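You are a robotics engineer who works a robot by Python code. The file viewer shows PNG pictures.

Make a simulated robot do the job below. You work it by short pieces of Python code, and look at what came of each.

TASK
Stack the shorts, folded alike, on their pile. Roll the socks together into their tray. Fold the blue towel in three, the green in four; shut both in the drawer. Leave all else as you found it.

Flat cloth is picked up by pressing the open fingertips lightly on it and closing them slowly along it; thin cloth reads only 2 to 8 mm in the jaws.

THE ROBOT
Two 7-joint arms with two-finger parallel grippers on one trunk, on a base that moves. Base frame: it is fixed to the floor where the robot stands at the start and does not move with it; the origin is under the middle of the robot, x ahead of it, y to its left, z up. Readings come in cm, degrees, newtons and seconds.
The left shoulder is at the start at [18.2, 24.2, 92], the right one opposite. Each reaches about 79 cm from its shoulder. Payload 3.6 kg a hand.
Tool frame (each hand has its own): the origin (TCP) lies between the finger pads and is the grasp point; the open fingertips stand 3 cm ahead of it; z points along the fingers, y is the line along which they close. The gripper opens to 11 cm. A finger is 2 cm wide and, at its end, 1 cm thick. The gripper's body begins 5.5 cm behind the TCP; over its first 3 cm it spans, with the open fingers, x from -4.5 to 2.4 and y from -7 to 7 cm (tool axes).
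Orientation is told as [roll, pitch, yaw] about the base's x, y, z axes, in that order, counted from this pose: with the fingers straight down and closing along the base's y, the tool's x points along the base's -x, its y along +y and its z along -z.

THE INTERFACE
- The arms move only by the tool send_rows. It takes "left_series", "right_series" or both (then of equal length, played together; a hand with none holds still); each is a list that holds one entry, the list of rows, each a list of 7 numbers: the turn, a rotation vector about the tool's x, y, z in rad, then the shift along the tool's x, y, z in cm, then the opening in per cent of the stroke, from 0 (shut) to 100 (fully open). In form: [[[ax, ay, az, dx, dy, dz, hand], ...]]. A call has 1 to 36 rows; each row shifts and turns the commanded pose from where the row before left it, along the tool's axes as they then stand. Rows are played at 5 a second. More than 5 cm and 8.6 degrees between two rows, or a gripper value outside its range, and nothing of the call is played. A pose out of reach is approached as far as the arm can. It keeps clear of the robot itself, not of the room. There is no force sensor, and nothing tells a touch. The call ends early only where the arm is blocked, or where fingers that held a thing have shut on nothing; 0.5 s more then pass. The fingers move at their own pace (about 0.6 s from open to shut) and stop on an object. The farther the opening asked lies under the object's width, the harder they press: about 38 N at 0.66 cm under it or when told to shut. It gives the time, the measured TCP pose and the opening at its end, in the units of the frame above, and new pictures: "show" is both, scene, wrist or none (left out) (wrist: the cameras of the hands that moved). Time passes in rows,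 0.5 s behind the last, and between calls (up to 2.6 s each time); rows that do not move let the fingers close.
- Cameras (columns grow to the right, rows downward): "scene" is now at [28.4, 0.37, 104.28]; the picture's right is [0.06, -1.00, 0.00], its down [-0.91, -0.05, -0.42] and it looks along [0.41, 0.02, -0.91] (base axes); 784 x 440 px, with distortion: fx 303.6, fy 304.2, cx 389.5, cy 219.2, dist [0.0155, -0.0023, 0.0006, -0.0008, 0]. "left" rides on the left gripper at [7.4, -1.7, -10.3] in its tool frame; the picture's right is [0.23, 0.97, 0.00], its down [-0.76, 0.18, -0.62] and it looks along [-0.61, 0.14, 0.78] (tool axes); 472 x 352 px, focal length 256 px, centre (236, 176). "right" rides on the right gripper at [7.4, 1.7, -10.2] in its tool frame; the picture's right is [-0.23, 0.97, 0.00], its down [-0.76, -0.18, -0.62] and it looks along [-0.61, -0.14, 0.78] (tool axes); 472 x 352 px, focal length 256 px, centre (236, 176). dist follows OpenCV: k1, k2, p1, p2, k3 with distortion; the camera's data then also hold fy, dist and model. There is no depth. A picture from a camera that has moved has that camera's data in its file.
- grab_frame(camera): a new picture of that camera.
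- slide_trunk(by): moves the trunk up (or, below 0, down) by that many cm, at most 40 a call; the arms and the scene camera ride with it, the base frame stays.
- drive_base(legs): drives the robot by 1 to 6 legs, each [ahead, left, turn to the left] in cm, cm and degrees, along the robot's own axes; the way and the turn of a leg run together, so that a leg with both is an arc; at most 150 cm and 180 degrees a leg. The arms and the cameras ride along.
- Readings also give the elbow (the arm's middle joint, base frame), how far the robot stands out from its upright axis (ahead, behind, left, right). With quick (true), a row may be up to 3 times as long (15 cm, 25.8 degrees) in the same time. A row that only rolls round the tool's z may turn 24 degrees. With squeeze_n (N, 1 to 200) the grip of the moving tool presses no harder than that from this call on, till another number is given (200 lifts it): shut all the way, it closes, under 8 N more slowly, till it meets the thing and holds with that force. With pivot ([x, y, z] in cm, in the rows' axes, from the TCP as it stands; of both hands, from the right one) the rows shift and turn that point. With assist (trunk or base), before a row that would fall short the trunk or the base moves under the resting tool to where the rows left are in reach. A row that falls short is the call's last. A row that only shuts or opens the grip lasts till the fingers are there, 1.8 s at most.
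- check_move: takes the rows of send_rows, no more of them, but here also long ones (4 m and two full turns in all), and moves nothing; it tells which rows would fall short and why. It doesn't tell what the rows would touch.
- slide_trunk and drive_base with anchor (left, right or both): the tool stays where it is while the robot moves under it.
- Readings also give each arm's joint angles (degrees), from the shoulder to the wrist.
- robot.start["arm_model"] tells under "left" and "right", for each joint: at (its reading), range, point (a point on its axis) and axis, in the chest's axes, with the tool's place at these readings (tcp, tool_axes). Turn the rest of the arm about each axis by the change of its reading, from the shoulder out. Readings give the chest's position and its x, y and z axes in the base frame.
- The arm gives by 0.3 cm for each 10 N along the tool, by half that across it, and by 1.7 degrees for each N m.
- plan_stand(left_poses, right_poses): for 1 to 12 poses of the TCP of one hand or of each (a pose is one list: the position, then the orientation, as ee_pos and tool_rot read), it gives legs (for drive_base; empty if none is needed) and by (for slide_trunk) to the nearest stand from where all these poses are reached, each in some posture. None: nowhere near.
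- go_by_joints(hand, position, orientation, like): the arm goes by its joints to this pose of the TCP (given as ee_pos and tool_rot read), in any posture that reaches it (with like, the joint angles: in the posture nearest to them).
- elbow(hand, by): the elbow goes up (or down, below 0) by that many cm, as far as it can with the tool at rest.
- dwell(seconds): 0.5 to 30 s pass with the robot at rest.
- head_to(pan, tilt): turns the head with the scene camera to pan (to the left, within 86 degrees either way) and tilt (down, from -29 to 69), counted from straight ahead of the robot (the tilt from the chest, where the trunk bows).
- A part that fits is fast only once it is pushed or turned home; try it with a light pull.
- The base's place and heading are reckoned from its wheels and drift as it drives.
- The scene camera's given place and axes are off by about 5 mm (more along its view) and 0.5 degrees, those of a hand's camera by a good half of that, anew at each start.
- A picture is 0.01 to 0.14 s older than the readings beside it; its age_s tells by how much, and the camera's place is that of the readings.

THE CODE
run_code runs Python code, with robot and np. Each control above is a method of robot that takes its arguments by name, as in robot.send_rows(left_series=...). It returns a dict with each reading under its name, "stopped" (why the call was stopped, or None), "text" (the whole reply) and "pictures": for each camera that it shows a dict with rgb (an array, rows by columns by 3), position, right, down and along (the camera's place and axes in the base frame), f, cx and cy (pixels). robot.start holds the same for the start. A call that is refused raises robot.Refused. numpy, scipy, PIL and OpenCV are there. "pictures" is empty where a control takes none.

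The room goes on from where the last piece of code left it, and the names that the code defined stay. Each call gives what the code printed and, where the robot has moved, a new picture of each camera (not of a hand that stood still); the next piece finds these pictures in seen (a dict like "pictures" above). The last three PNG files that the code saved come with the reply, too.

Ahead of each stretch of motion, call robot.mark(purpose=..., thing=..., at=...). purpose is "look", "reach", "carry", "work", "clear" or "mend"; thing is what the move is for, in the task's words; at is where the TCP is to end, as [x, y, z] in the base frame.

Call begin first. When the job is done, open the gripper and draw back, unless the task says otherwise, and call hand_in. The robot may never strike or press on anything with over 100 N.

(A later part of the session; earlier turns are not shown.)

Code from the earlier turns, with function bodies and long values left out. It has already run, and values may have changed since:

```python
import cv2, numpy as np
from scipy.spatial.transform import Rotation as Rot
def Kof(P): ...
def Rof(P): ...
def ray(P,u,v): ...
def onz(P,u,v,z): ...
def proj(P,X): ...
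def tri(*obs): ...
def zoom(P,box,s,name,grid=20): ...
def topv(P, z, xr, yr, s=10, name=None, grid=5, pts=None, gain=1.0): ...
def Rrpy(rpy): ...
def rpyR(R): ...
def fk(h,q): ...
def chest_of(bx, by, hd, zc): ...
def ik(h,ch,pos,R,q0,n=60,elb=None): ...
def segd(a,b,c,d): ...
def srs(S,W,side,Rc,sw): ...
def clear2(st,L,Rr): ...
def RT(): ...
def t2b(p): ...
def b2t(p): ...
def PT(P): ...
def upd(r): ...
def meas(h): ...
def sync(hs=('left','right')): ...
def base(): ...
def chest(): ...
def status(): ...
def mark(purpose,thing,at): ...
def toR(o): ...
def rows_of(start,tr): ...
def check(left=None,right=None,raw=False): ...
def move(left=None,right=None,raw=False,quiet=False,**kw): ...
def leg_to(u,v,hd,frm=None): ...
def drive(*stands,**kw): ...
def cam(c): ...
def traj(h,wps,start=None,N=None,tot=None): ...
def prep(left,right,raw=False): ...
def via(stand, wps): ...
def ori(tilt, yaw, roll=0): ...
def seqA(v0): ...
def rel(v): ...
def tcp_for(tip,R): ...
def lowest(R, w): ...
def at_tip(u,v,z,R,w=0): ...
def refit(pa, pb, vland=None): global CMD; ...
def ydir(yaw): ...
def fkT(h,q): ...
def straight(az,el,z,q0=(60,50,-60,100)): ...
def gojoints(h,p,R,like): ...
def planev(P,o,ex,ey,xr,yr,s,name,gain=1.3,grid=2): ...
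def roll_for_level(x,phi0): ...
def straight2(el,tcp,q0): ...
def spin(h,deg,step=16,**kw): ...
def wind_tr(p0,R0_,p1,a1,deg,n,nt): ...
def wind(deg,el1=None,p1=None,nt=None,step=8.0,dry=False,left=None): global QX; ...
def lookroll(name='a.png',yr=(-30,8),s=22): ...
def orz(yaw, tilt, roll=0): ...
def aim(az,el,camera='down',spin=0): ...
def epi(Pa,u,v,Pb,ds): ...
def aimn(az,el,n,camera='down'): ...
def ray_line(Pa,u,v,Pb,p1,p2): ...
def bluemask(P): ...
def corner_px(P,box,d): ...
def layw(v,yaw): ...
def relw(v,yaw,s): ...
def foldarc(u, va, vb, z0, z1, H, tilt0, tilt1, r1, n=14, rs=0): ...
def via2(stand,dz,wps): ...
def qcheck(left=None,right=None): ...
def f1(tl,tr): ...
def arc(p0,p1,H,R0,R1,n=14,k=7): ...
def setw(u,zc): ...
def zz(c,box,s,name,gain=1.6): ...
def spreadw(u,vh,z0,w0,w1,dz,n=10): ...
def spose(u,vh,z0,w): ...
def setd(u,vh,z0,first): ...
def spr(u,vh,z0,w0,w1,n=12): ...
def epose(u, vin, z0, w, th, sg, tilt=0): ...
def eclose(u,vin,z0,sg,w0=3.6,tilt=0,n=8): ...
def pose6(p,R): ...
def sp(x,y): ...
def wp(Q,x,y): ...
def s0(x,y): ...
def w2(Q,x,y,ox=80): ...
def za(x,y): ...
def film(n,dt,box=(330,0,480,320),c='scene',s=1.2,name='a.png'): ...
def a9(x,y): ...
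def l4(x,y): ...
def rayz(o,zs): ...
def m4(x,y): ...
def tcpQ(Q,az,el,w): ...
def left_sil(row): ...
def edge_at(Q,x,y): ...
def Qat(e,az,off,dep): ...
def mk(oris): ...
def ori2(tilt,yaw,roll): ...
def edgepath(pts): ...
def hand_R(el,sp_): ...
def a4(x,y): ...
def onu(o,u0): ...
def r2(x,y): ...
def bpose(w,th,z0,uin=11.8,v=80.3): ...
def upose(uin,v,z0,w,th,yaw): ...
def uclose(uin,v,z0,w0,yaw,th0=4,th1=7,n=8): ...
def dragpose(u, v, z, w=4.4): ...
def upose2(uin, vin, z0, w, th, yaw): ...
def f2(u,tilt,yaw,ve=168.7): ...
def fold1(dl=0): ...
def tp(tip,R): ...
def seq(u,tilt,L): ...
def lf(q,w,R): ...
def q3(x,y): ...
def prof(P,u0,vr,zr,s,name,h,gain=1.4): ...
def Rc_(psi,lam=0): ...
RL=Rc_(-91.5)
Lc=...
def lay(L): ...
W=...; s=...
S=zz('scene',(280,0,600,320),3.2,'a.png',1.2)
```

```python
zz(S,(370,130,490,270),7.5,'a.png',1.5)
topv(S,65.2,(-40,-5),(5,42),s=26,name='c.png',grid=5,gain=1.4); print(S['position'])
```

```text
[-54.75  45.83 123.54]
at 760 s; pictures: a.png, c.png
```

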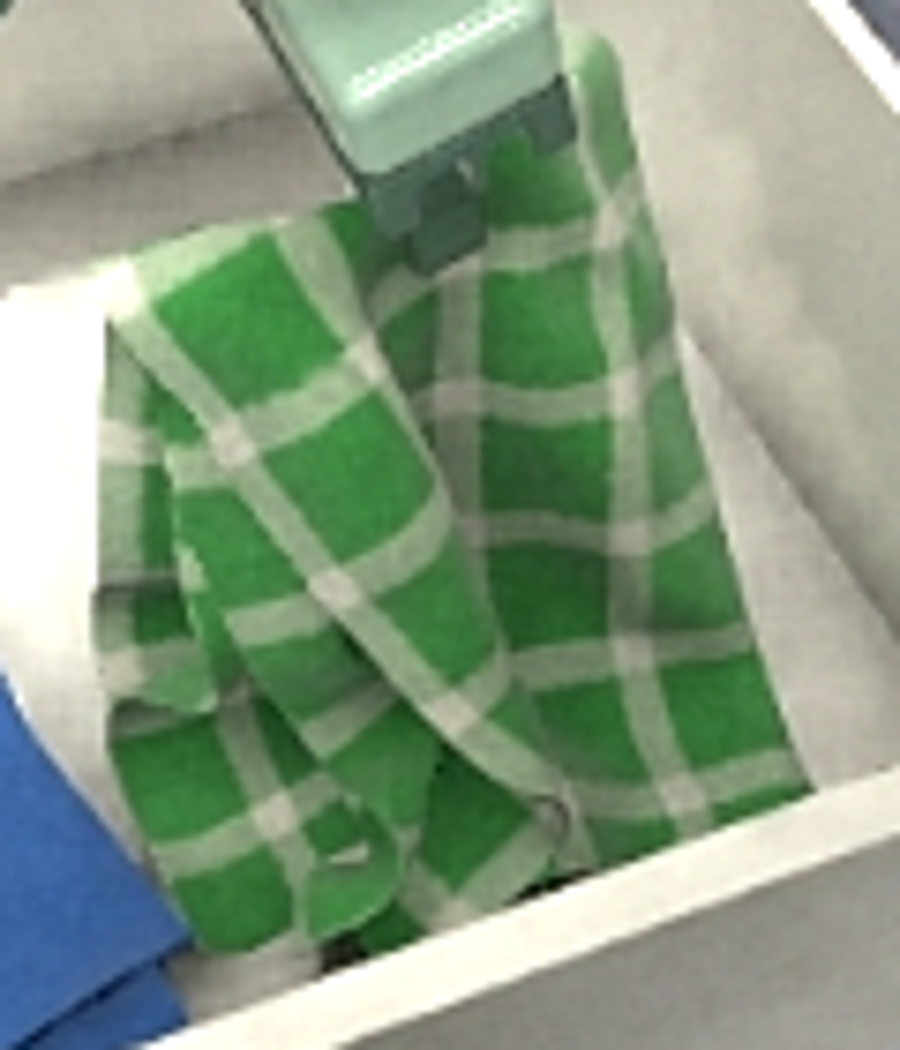

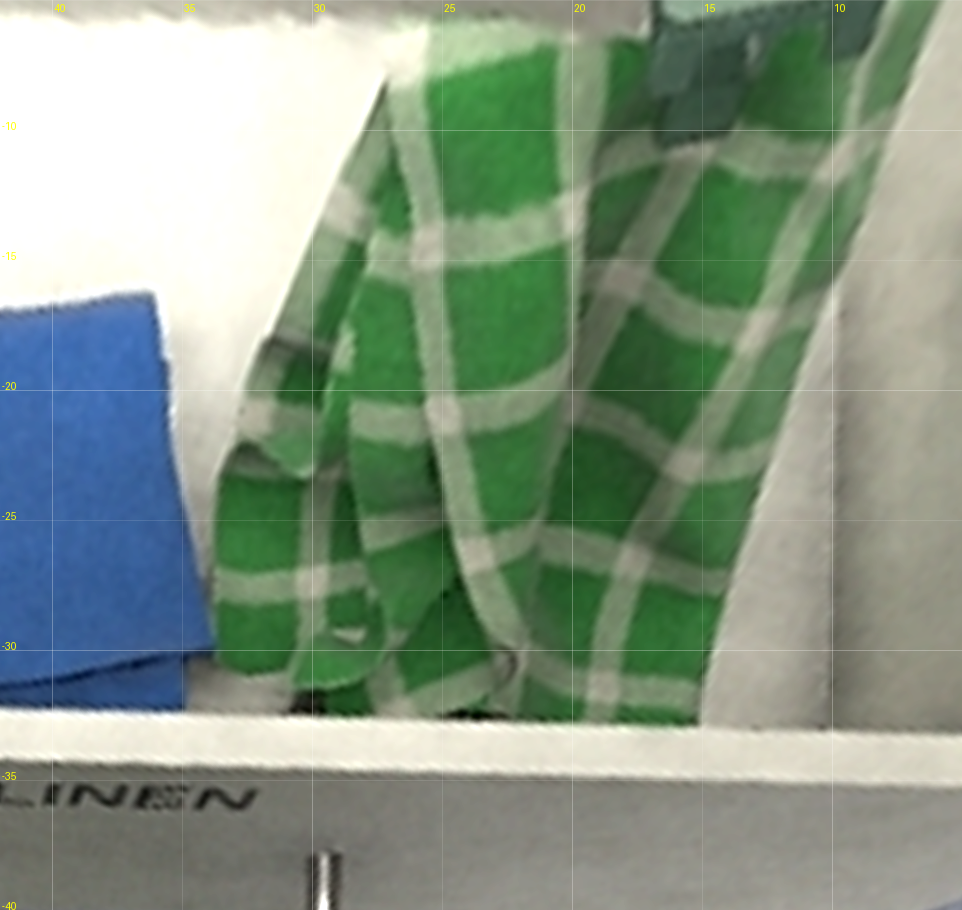

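```python
def RR(roll,lam=0): return Rot.from_euler('z',-1.5,degrees=True).as_matrix()@ori2(lam,-90,roll)
def RLf(roll,lam=0): return Rot.from_euler('z',-1.5,degrees=True).as_matrix()@ori2(lam,90,roll)
def two(L,rr=-5,rl=-60,dv=6.5,dz=1.5):
    Wr=[(n,tp((u,v,z),RR(rr,l)),RR(rr,l),g) for n,u,v,z,l,g in L]
    Wl=[(n,tp((u,v+dv,z+dz),RLf(rl,l)),RLf(rl,l),g) for n,u,v,z,l,g in L]
    return Wl,Wr
L=[(5,-26,22.5,97,0,0),(4,-32,22.5,90,0,0),(5,-21,22.3,79,0,0),(5,-10,22,67.5,12,0)]
for rr,rl in((-5,-60),(-10,-62),(0,-55)):
    Wl,Wr=two(L,rr,rl)
    Wl=[(14,tp((-27,48,102),RLf(rl)),RLf(rl),55)]+Wl; Wr=[(14,*Wr[0][1:])]+Wr
    print(rr,rl,'|',qcheck(left=Wl[:1],right=Wr[:1])[:150],'|',qcheck(left=Wl,right=Wr)[:350])
```

```text
-5 -60 | every row is in reach | left hand would fall short: row 36 (row 36: the arm is stretched; short by 1.2 cm and 1.0 degrees
-10 -62 | every row is in reach | left hand would fall short: row 36 (row 36: the arm is stretched; short by 1.6 cm and 1.0 degrees
0 -55 | every row is in reach | left hand would fall short: row 36 (row 36: the arm is stretched; short by 0.5 cm and 0.0 degrees
at 760 s; pictures: scene
```

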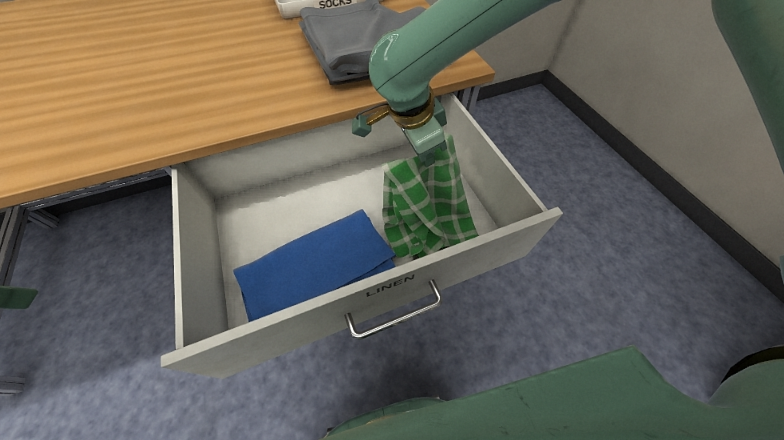

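```python
mark('mend','green towel',tp((-27,46,102),RLf(-58)))
Wr=[(5,tp((-25,23,88),RR(-14)),RR(-14),0),(5,tp((-26,22.5,98),RR(-5)),RR(-5),0),(6,None,None,0)]
Wl=[(16,tp((-27,44,101),RLf(-58)),RLf(-58),60)]
s=qcheck(left=Wl,right=Wr); print(s[:300])
if 'every row' in s:
    move(left=Wl,right=Wr)
    S=zz('scene',(280,0,600,320),3.2,'a.png',1.2); Lc=zz('left',(0,0,472,352),2.2,'b.png',1.1); Rc=zz('right',(0,0,472,352),2.0,'c.png',1.1)
```

```text
every row is in reach
t 764.8 stopped None base [-73.03  50.28  -8.37] chest z 109.97
  left [-27.    46.42 102.59] [-0.2  58.2  88.03] grip 6.66 err [-0.06 -0.13  0.  ] q [109.4, 48.6, -90.5, 122.0, 120.5, -39.9, 172.5]
  right [-25.97  22.76 100.93] [  0.2   -5.3  -91.67] grip 0.36 err [ 0.02 -0.   -0.06] q [149.8, 31.6, -133.0, 104.3, 147.1, -87.7, 161.3]
at 765 s; pictures: scene, right, left, a.png, b.png, c.png
```

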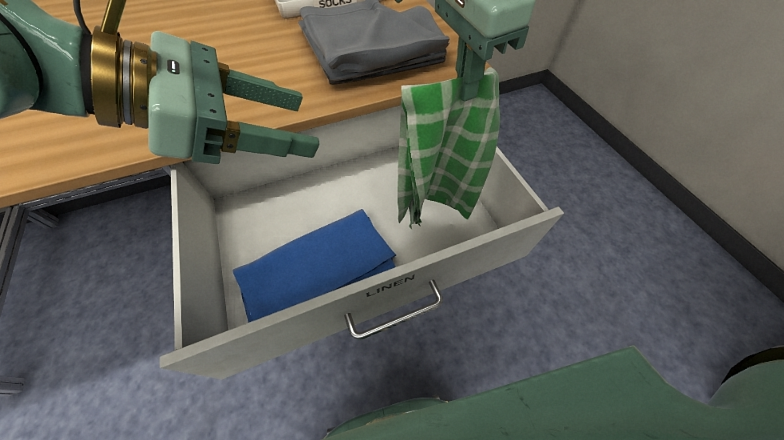

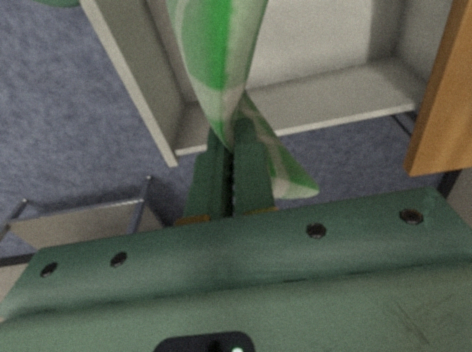

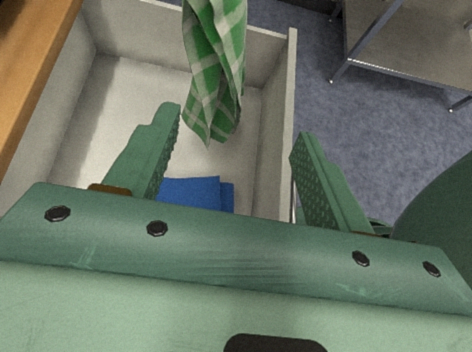

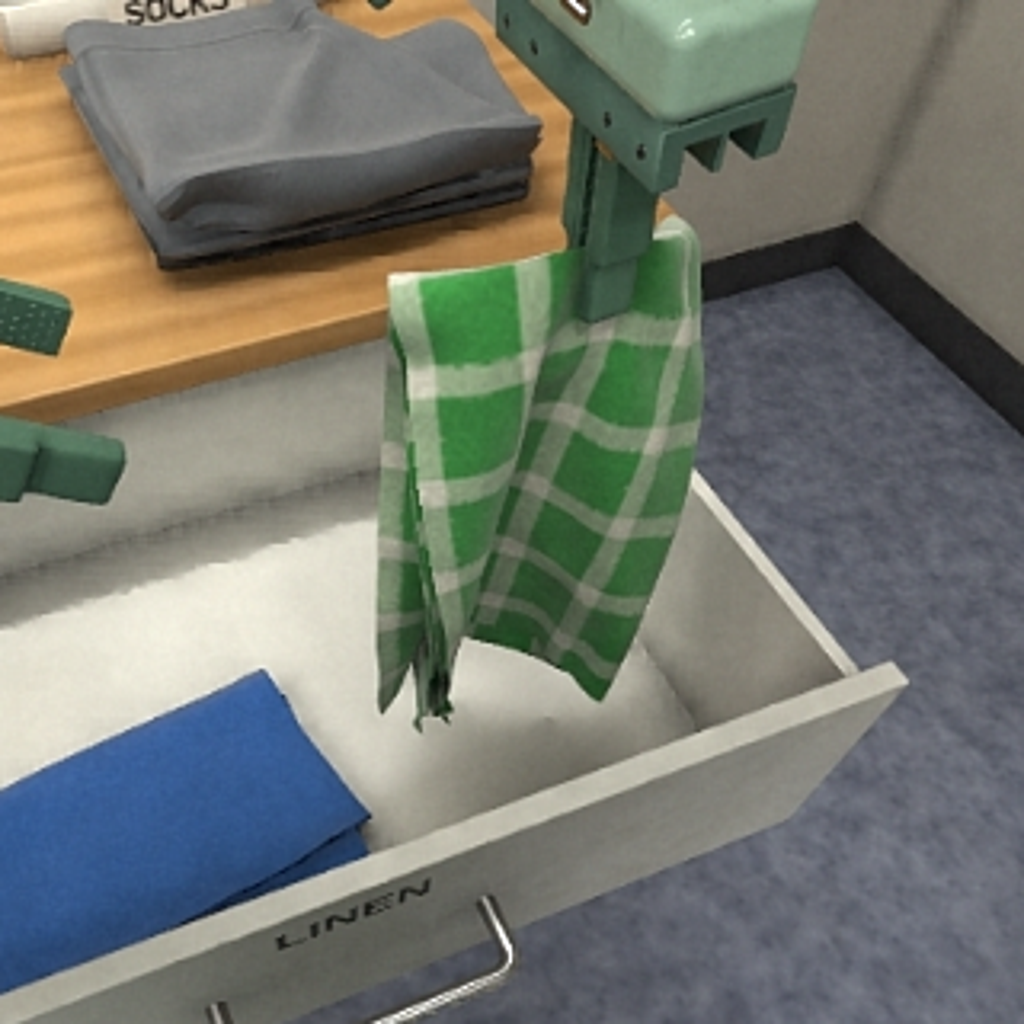

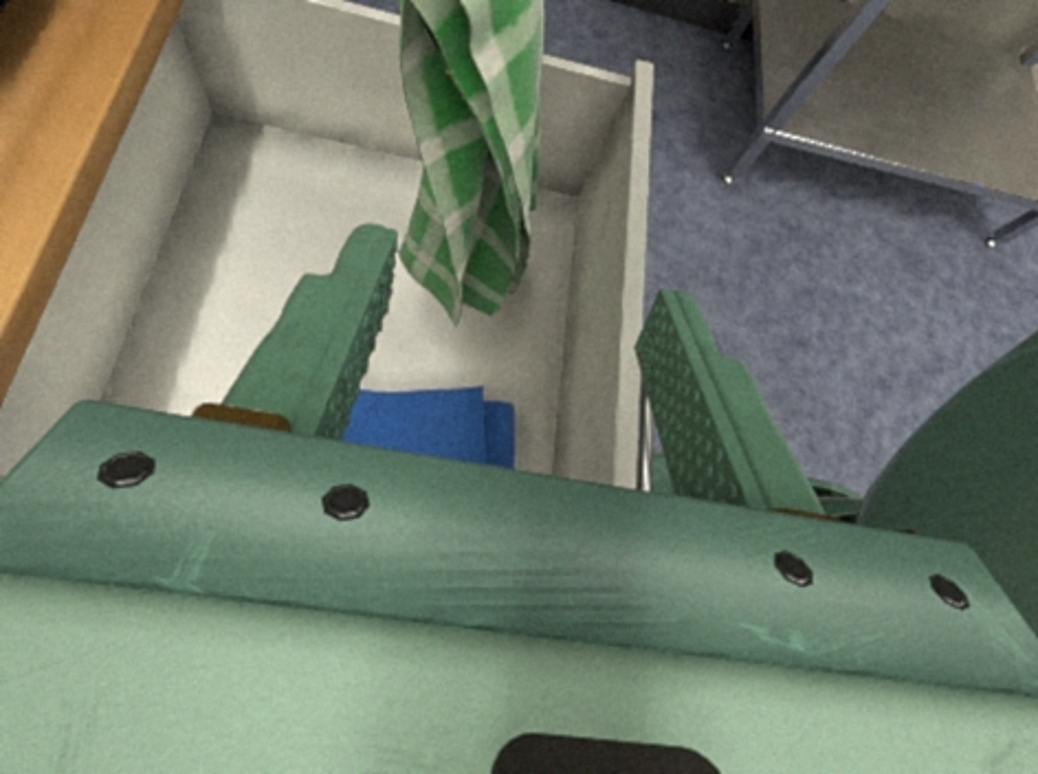

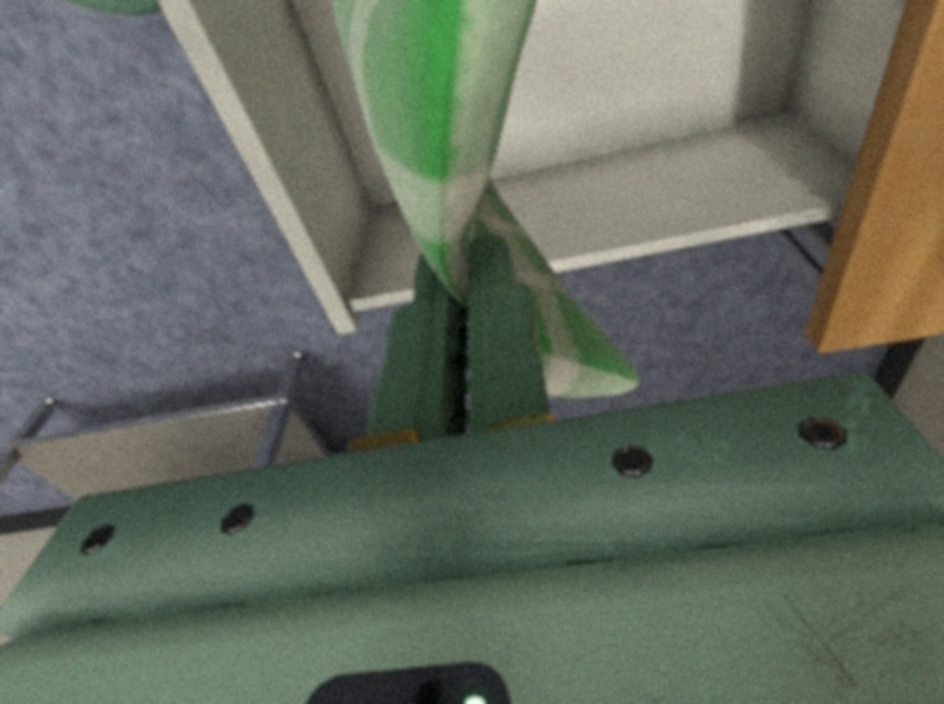

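```python
o=np.array(S['position']); d=ray(S,401.3,85); c0=meas('right')[0]+np.array([0,0,0.0]); bq=d@(c0-o); dd=np.sqrt(max(0,9.7**2-(np.sum((c0-o)**2)-bq**2)))
print(o+d*(bq-dd),o+d*bq,o+d*(bq+dd))
Wl=[(5,tp((-28,35.5,101.3),RLf(-58)),RLf(-58),60)]
s=qcheck(left=Wl); print(s[:300])
if 'every row' in s:
    move(left=Wl)
    S=zz('scene',(340,20,540,240),4.6,'a.png',1.2); Lc=zz('left',(100,0,380,210),3.7,'b.png',1.1)
```

```text
[-26.88  32.32 102.26] [-23.26  30.57  99.52] [-19.64  28.82  96.77]
every row is in reach
t 766.4 stopped None base [-73.03  50.28  -8.27] chest z 109.89
  left [-28.01  37.92 102.95] [-0.1  58.2  88.13] grip 6.66 err [-0.08 -0.13  0.06] q [127.9, 29.9, -110.7, 115.9, 120.6, -18.8, 173.2]
  right [-25.98  22.76 100.93] [  0.2   -5.3  -91.67] grip 0.36 err [ 0.01 -0.   -0.06] q [150.0, 31.7, -133.0, 104.3, 147.3, -87.8, 161.4]
at 767 s; pictures: scene, left, a.png, b.png
```

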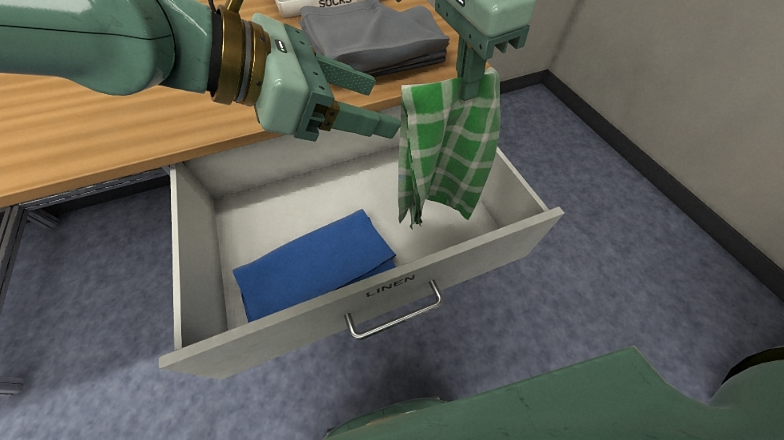

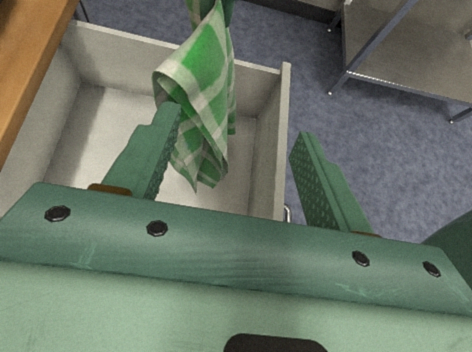

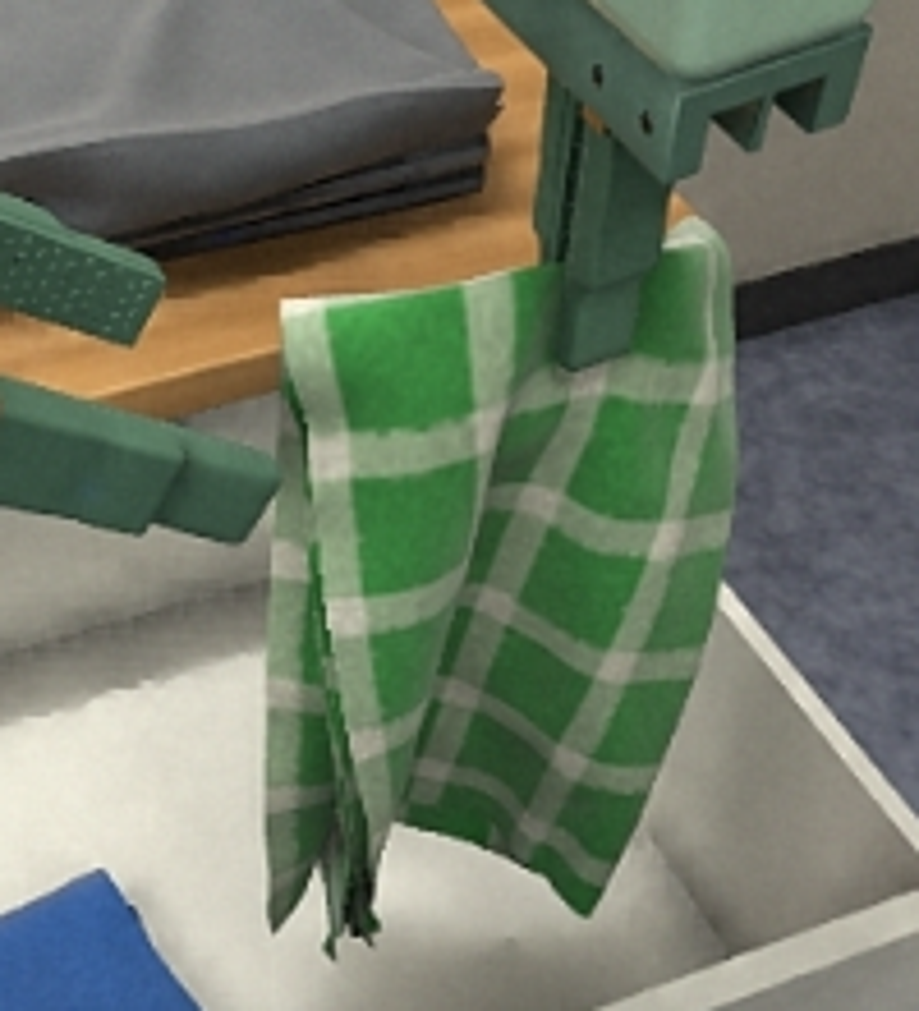

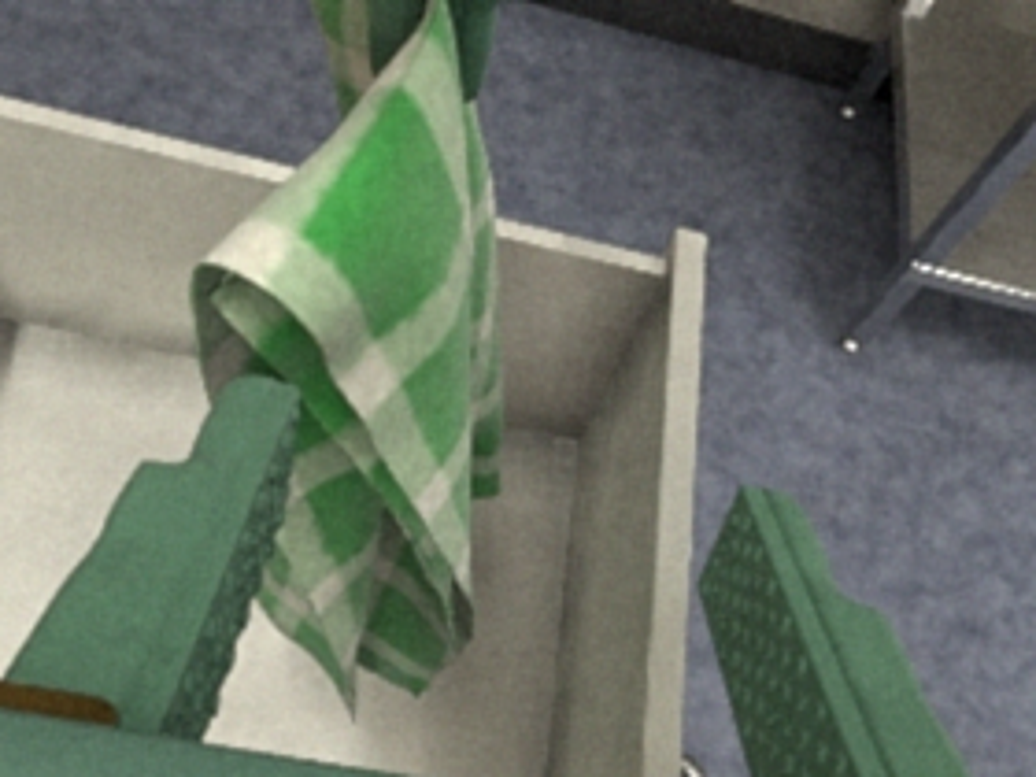

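```python
print('top',tri((S,401.3,85.2),(Lc,*q3(207,263))))
print('stripe front hem',tri((S,340+312/4.6,20+460/4.6),(Lc,*q3(352,402))))
print('stripe2 front hem',tri((S,340+328/4.6,20+618/4.6),(Lc,*q3(420,505))))
print('back corner',tri((S,340+272/4.6,20+932/4.6),(Lc,*q3(354,718))))
print('front corner',tri((S,340+332/4.6,20+958/4.6),(Lc,*q3(420,693))))
print('right corner',tri((S,340+592/4.6,20+917/4.6),(Lc,*q3(500,495))))
p,R=meas('left'); print(p+3*R[:,2],R, proj(Lc,np.array([p+3*R[:,2]+s_*3.33*R[:,1]+R[:,0] for s_ in(1,-1)])),q3(300,392),q3(745,488))
```

```text
top (array([-22.38,  30.15,  98.81]), [0.06048704998071563, 0.06048704998071956])
stripe front hem (array([-25.37,  30.46,  95.57]), [0.022591826378951144, 0.02259182637895733])
stripe2 front hem (array([-27.44,  30.54,  91.17]), [0.12438870760745437, 0.12438870760745054])
back corner (array([-26.7 ,  31.58,  71.81]), [0.07736883178529524, 0.07736883178528975])
front corner (array([-29.48,  30.21,  72.97]), [0.005480613883597465, 0.0054806138835947725])
right corner (array([-32.19,  19.47,  73.26]), [0.07693156586170526, 0.0769315658617013])
[-28.09  35.37 101.37] [[-0.02 -1.   -0.03]
 [-0.53  0.03 -0.85]
 [ 0.85 -0.   -0.53]] [[293.8  129.74]
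 [178.7  104.88]] (181.0810810810811, 105.94594594594594) (301.35135135135135, 131.89189189189187)
at 767 s; pictures: none, as the robot has not moved
```

```python
mark('mend','green towel',tp((-23.6,27.8,96.2),RLf(-70)))
Wl=[(4,tp((-24.0,32.8,98.0),RLf(-67)),RLf(-67),72),(4,tp((-23.7,27.8,96.2),RLf(-70)),RLf(-70),72)]
s=qcheck(left=Wl); print(s[:300])
if 'every row' in s:
    move(left=Wl)
    S=zz('scene',(340,20,540,240),4.6,'a.png',1.2); Lc=zz('left',(100,0,380,210),3.7,'b.png',1.1)
```

```text
every row is in reach
t 769.1 stopped None base [-73.03  50.28  -8.27] chest z 109.86
  left [-23.67  30.53  97.27] [ 0.2  70.3  88.63] grip 7.88 err [-0.05 -0.09  0.04] q [105.6, 20.3, -102.5, 98.4, 125.1, -10.7, 148.8]
  right [-25.96  22.75 100.91] [  0.2   -5.3  -91.67] grip 0.36 err [ 0.03 -0.01 -0.08] q [150.1, 31.7, -133.0, 104.3, 147.3, -87.8, 161.4]
at 769 s; pictures: scene, left, a.png, b.png
```

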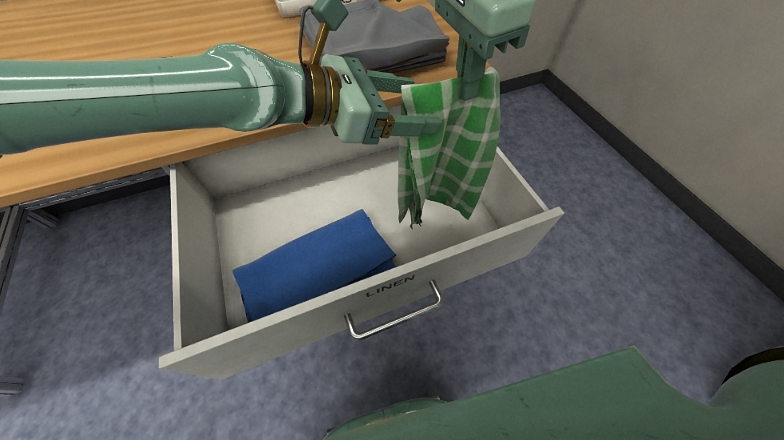

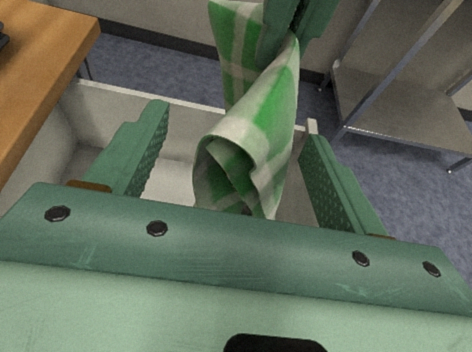

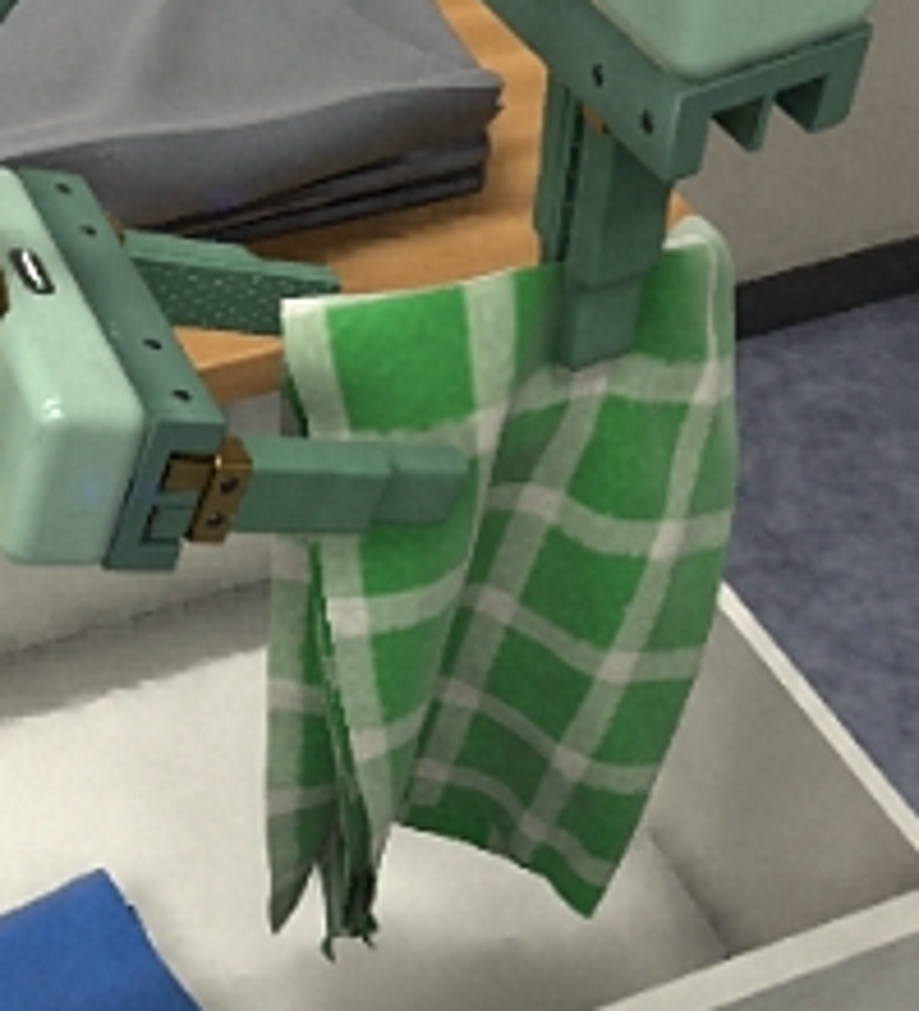

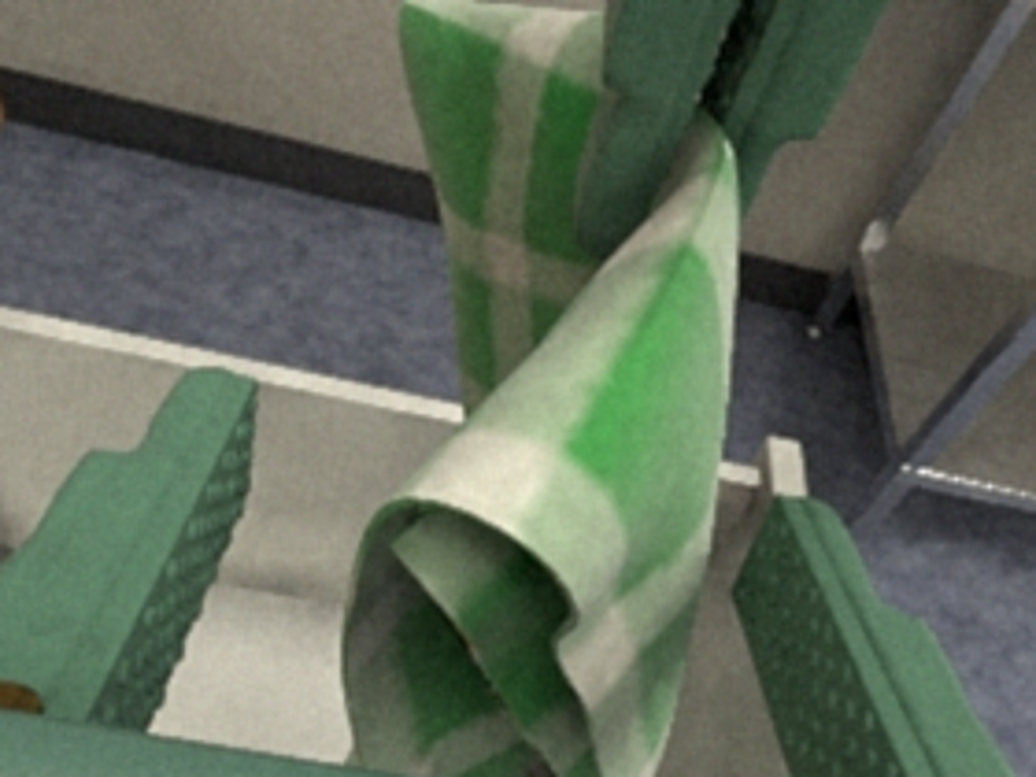

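```python
mark('mend','green towel',tp((-26,29.6,98.3),RLf(-60)))
Wl=[(5,tp((-23.7,27.5,96.0),RLf(-70)),RLf(-70),0),(2,None,None,0)]
move(left=Wl)
Lc=zz('left',(100,0,380,210),3.7,'b.png',1.1)
for rr,rl,dv,dz in((-14,-58,6.9,0.3),(-10,-58,6.9,0.6),(-6,-58,6.9,1.0)):
    Wl2,Wr2=two([(5,-26,22.5,98,0,0)],rr,rl,dv,dz); print(rr,qcheck(left=Wl2,right=Wr2)[:200])
```

```text
t 772.2 stopped None base [-73.03  50.28  -8.37] chest z 109.86
  left [-23.79  30.21  97.09] [-0.3  70.5  88.03] grip 0.43 err [-0.16 -0.11  0.06] q [105.2, 19.8, -102.5, 98.0, 124.8, -10.2, 148.6]
  right [-25.96  22.75 100.92] [  0.2   -5.3  -91.67] grip 0.36 err [ 0.03 -0.01 -0.07] q [150.1, 31.7, -133.0, 104.3, 147.3, -87.8, 161.4]
-14 every row is in reach
-10 every row is in reach
-6 every row is in reach
at 773 s; pictures: scene, left, b.png
```

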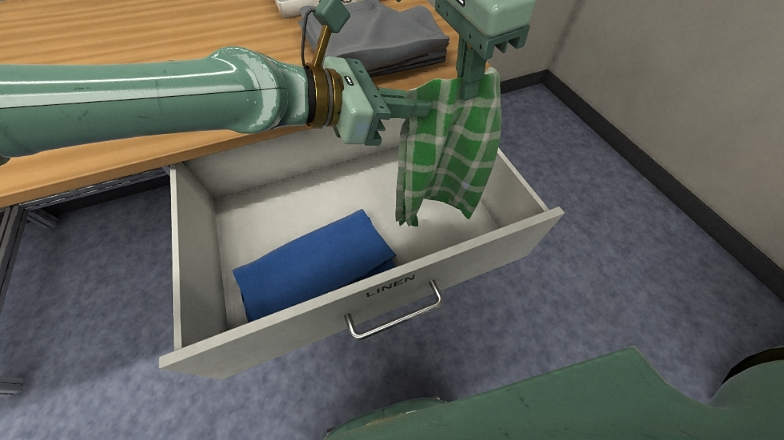

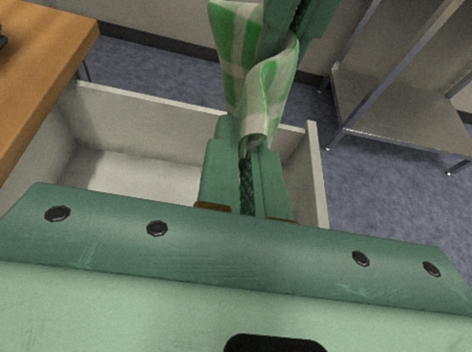

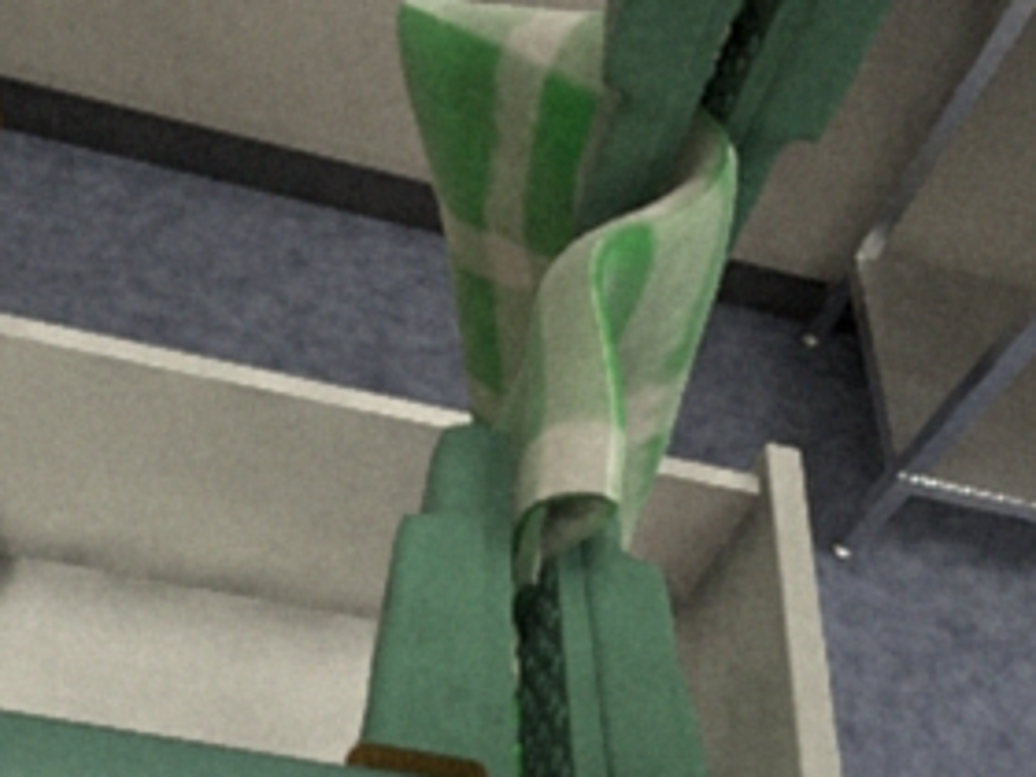

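```python
Wl2,Wr2=two([(6,-27,22.5,97.5,0,0)],-14,-57,6.4,0.3)
s=qcheck(left=Wl2,right=Wr2); print(s[:200])
if 'every row' in s:
    move(left=Wl2,right=Wr2)
    S=zz('scene',(340,20,540,260),4.2,'a.png',1.2); Lc=zz('left',(100,0,380,210),3.7,'b.png',1.1); Rc=zz('right',(0,0,472,260),2.0,'c.png',1.1)
```

```text
every row is in reach
t 774.5 stopped None base [-73.03  50.28  -8.37] chest z 109.94
  left [-27.15  31.33  99.5 ] [ 0.3  57.2  88.73] grip 0.43 err [-0.21 -0.08  0.07] q [129.1, 14.1, -118.5, 105.0, 134.3, -8.6, 159.0]
  right [-27.08  23.18 100.32] [  0.5  -14.3  -91.47] grip 0.36 err [-0.1  -0.05 -0.09] q [151.8, 25.9, -135.4, 107.4, 144.8, -89.0, 167.4]
at 776 s; pictures: scene, right, left, a.png, b.png, c.png
```

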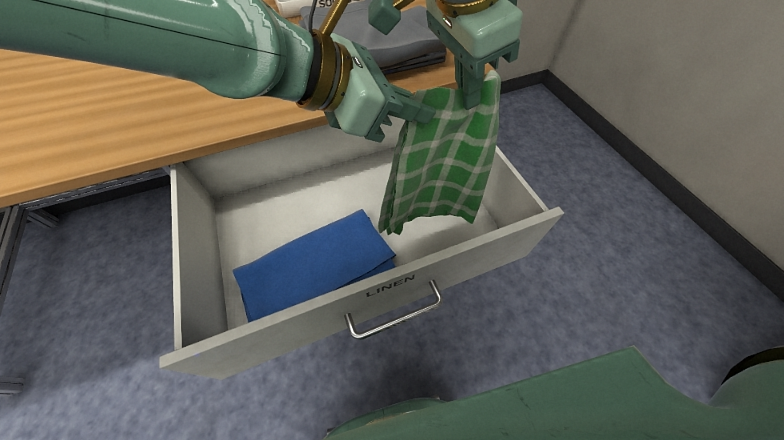

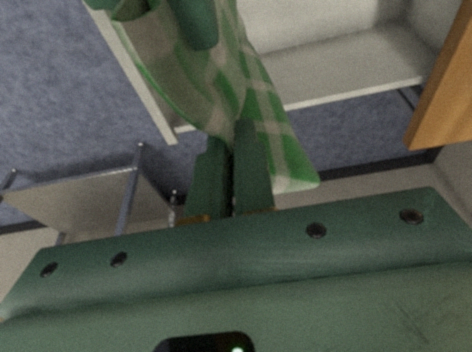

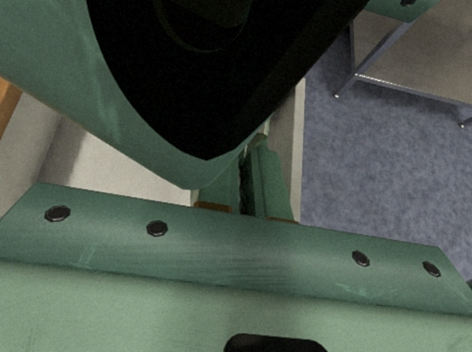

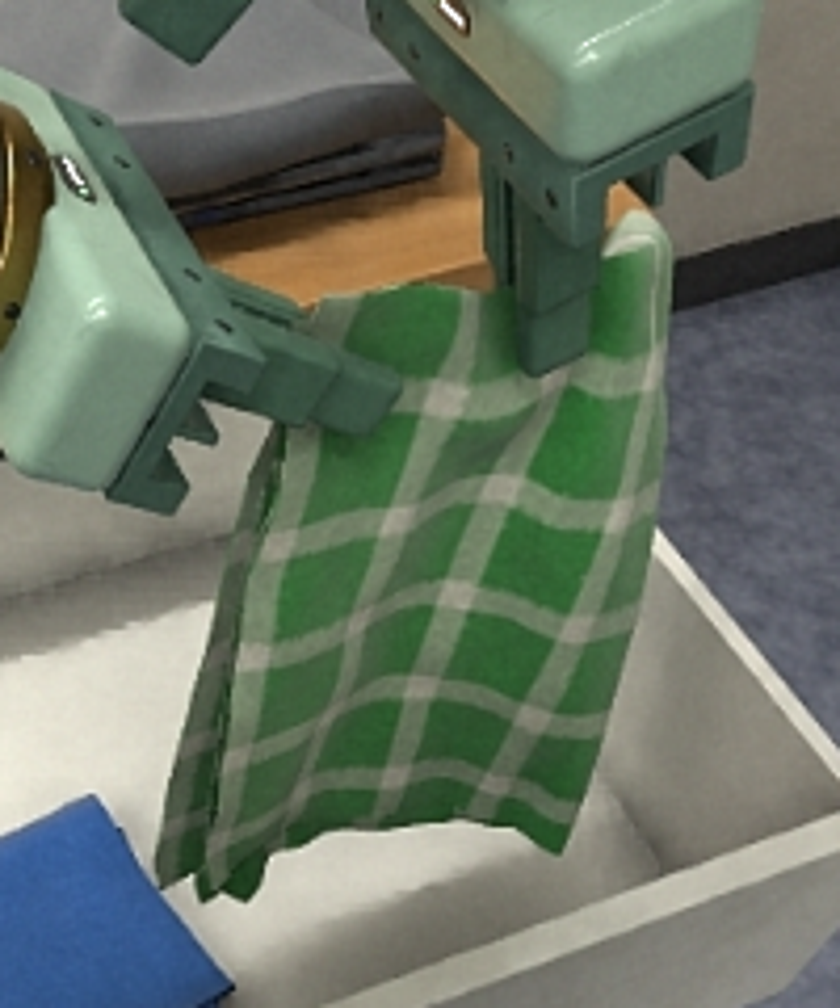

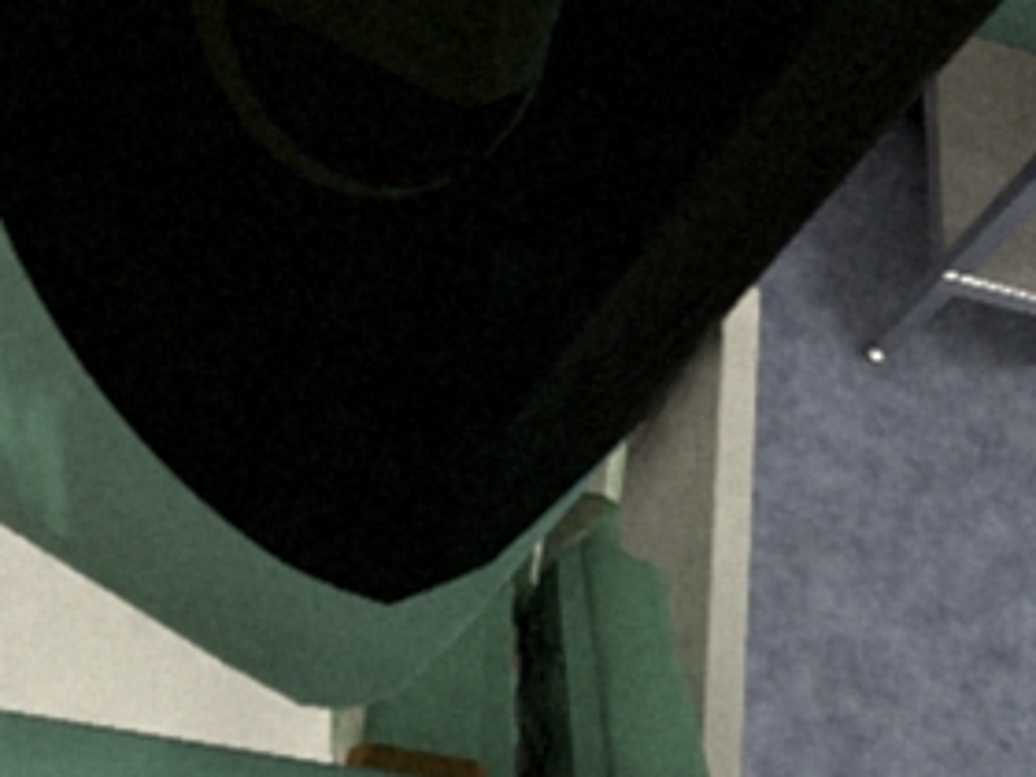

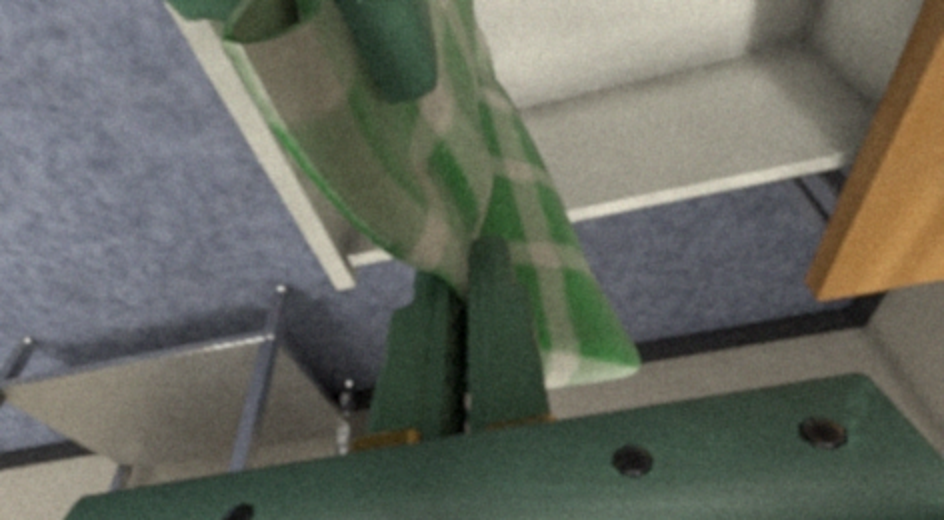

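```python
def s42(x,y): return (340+x/4.2,20+y/4.2)
for nm,px,z in(('back L',(163,888),72),('L2',(208,902),72),('L3',(248,902),72.5),('front mid',(300,838),73),('mid',(450,820),73),('R',(565,853),72.5)): print(nm,onz(S,*s42(*px),z))
print('hem',[onu((S,*s42(*p)),-27.3).round(1) for p in((285,440),(262,548),(243,660),(222,760))])
def two2(L,rr=-14,rl=-57,dv=6.4,dz=0.3):
    out=([],[])
    for n,u,v,z,l,ps,g in L:
        Q=Rot.from_euler('z',ps,degrees=True).as_matrix(); Y=Rot.from_euler('y',-l,degrees=True).as_matrix()
        Rr=Q@RR(rr,l); Rl=Q@RLf(rl,l); t=np.array([u,v,z]); tl=t+Q@Y@np.array([0,dv,dz])
        out[0].append((n,tp(tl,Rl),Rl,g)); out[1].append((n,tp(t,Rr),Rr,g))
    return out
for u0 in(-35,-34,-33):
  for l in(15,22):
    Wl,Wr=two2([(5,u0,20.5,92.5,0,0,0),(3,u0+0.3,20.5,89.8,0,0,0),(3,u0+4.3,20.6,87.4,0,0,0),(5,u0+12.5,21,80,4,0,0),(6,-10.5,21.5,68,l,0,0)])
    print(u0,l,qcheck(left=Wl,right=Wr)[:330])
```

```text
back L [-27.06  36.12  72.  ]
L2 [-28.56  34.5   72.  ]
L3 [-29.54  32.95  72.5 ]
front mid [-27.66  29.46  73.  ]
mid [-29.55  22.59  73.  ]
R [-33.01  18.35  72.5 ]
hem [array([-27.3,  31.4,  96.6]), array([-27.3,  32. ,  92.3]), array([-27.3,  32.6,  86.8]), array([-27.3,  33.3,  80.9])]
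-35 15 left hand would fall short: row 22 (row 22: the arm is stretched; short by 0.3 cm and 0.0 degrees | right hand would fall short: row 8 (row 8: joint 3, 7 at its end (1 is at the shoulder); short by 1.0 cm and 0.0 degrees
-35 22 right hand would fall short: row 8 (row 8: joint 3, 7 at its end (1 is at the shoulder); short by 1.0 cm and 0.0 degrees
-34 15 left hand would fall short: row 22 (row 22: the arm is stretched; short by 0.3 cm and 0.0 degrees
-34 22 every row is in reach
-33 15 left hand would fall short: row 22 (row 22: the arm is stretched; short by 0.4 cm and 0.0 degrees
-33 22 every row is in reach
at 776 s; pictures: scene
```

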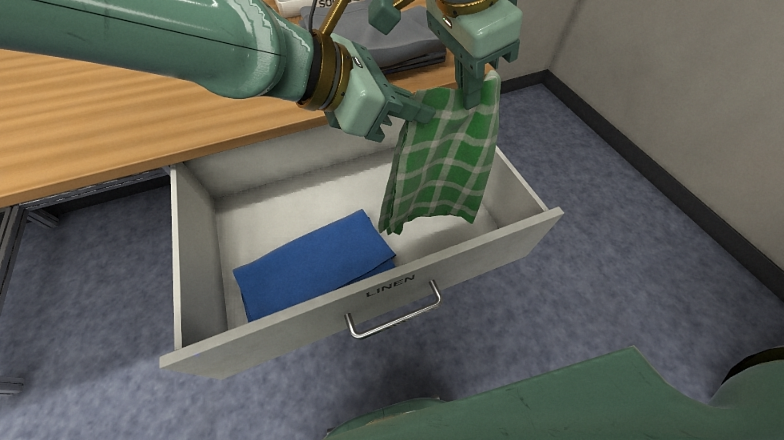

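```python
mark('carry','green towel',(-17,22,78))
done=False
for u0 in(-34,-33,-32):
    Wl,Wr=two2([(6,u0,20.8,92.5,0,0,0),(3,u0+0.4,20.8,89.8,0,0,0),(3,u0+4.3,20.9,87.2,0,0,0),(5,u0+12.5,21.2,79.7,4,0,0)],rr=-19,rl=-62,dv=6.4,dz=-0.4)
    s=qcheck(left=Wl,right=Wr); print(u0,s[:250])
    if 'every row' in s:
        move(left=Wl,right=Wr); done=True; break
if done:
    S=zz('scene',(340,80,540,290),4.6,'a.png',1.3); Rc=zz('right',(0,0,472,260),2.0,'c.png',1.1)
```

```text
-34 right hand would fall short: row 7, 9 (row 7: joint 3, 7 at its end (1 is at the shoulder); short by 0.9 cm and 0.0 degrees
-33 right hand would fall short: row 9 (row 9: joint 3, 7 at its end (1 is at the shoulder); short by 1.1 cm and 1.0 degrees
-32 every row is in reach
t 779.5 stopped None base [-73.03  50.29  -8.37] chest z 109.9
  left [-19.61  30.13  80.84] [-8.6  62.   81.03] grip 0.43 err [-0.11 -0.12  0.13] q [83.4, 13.2, -97.0, 75.9, 124.1, -20.9, 129.4]
  right [-19.67  22.1   82.51] [  4.5  -19.   -93.17] grip 0.36 err [ 0.01 -0.08 -0.02] q [124.8, 16.4, -140.0, 90.7, 119.0, -73.2, 169.6]
at 780 s; pictures: scene, right, left, a.png, c.png
```

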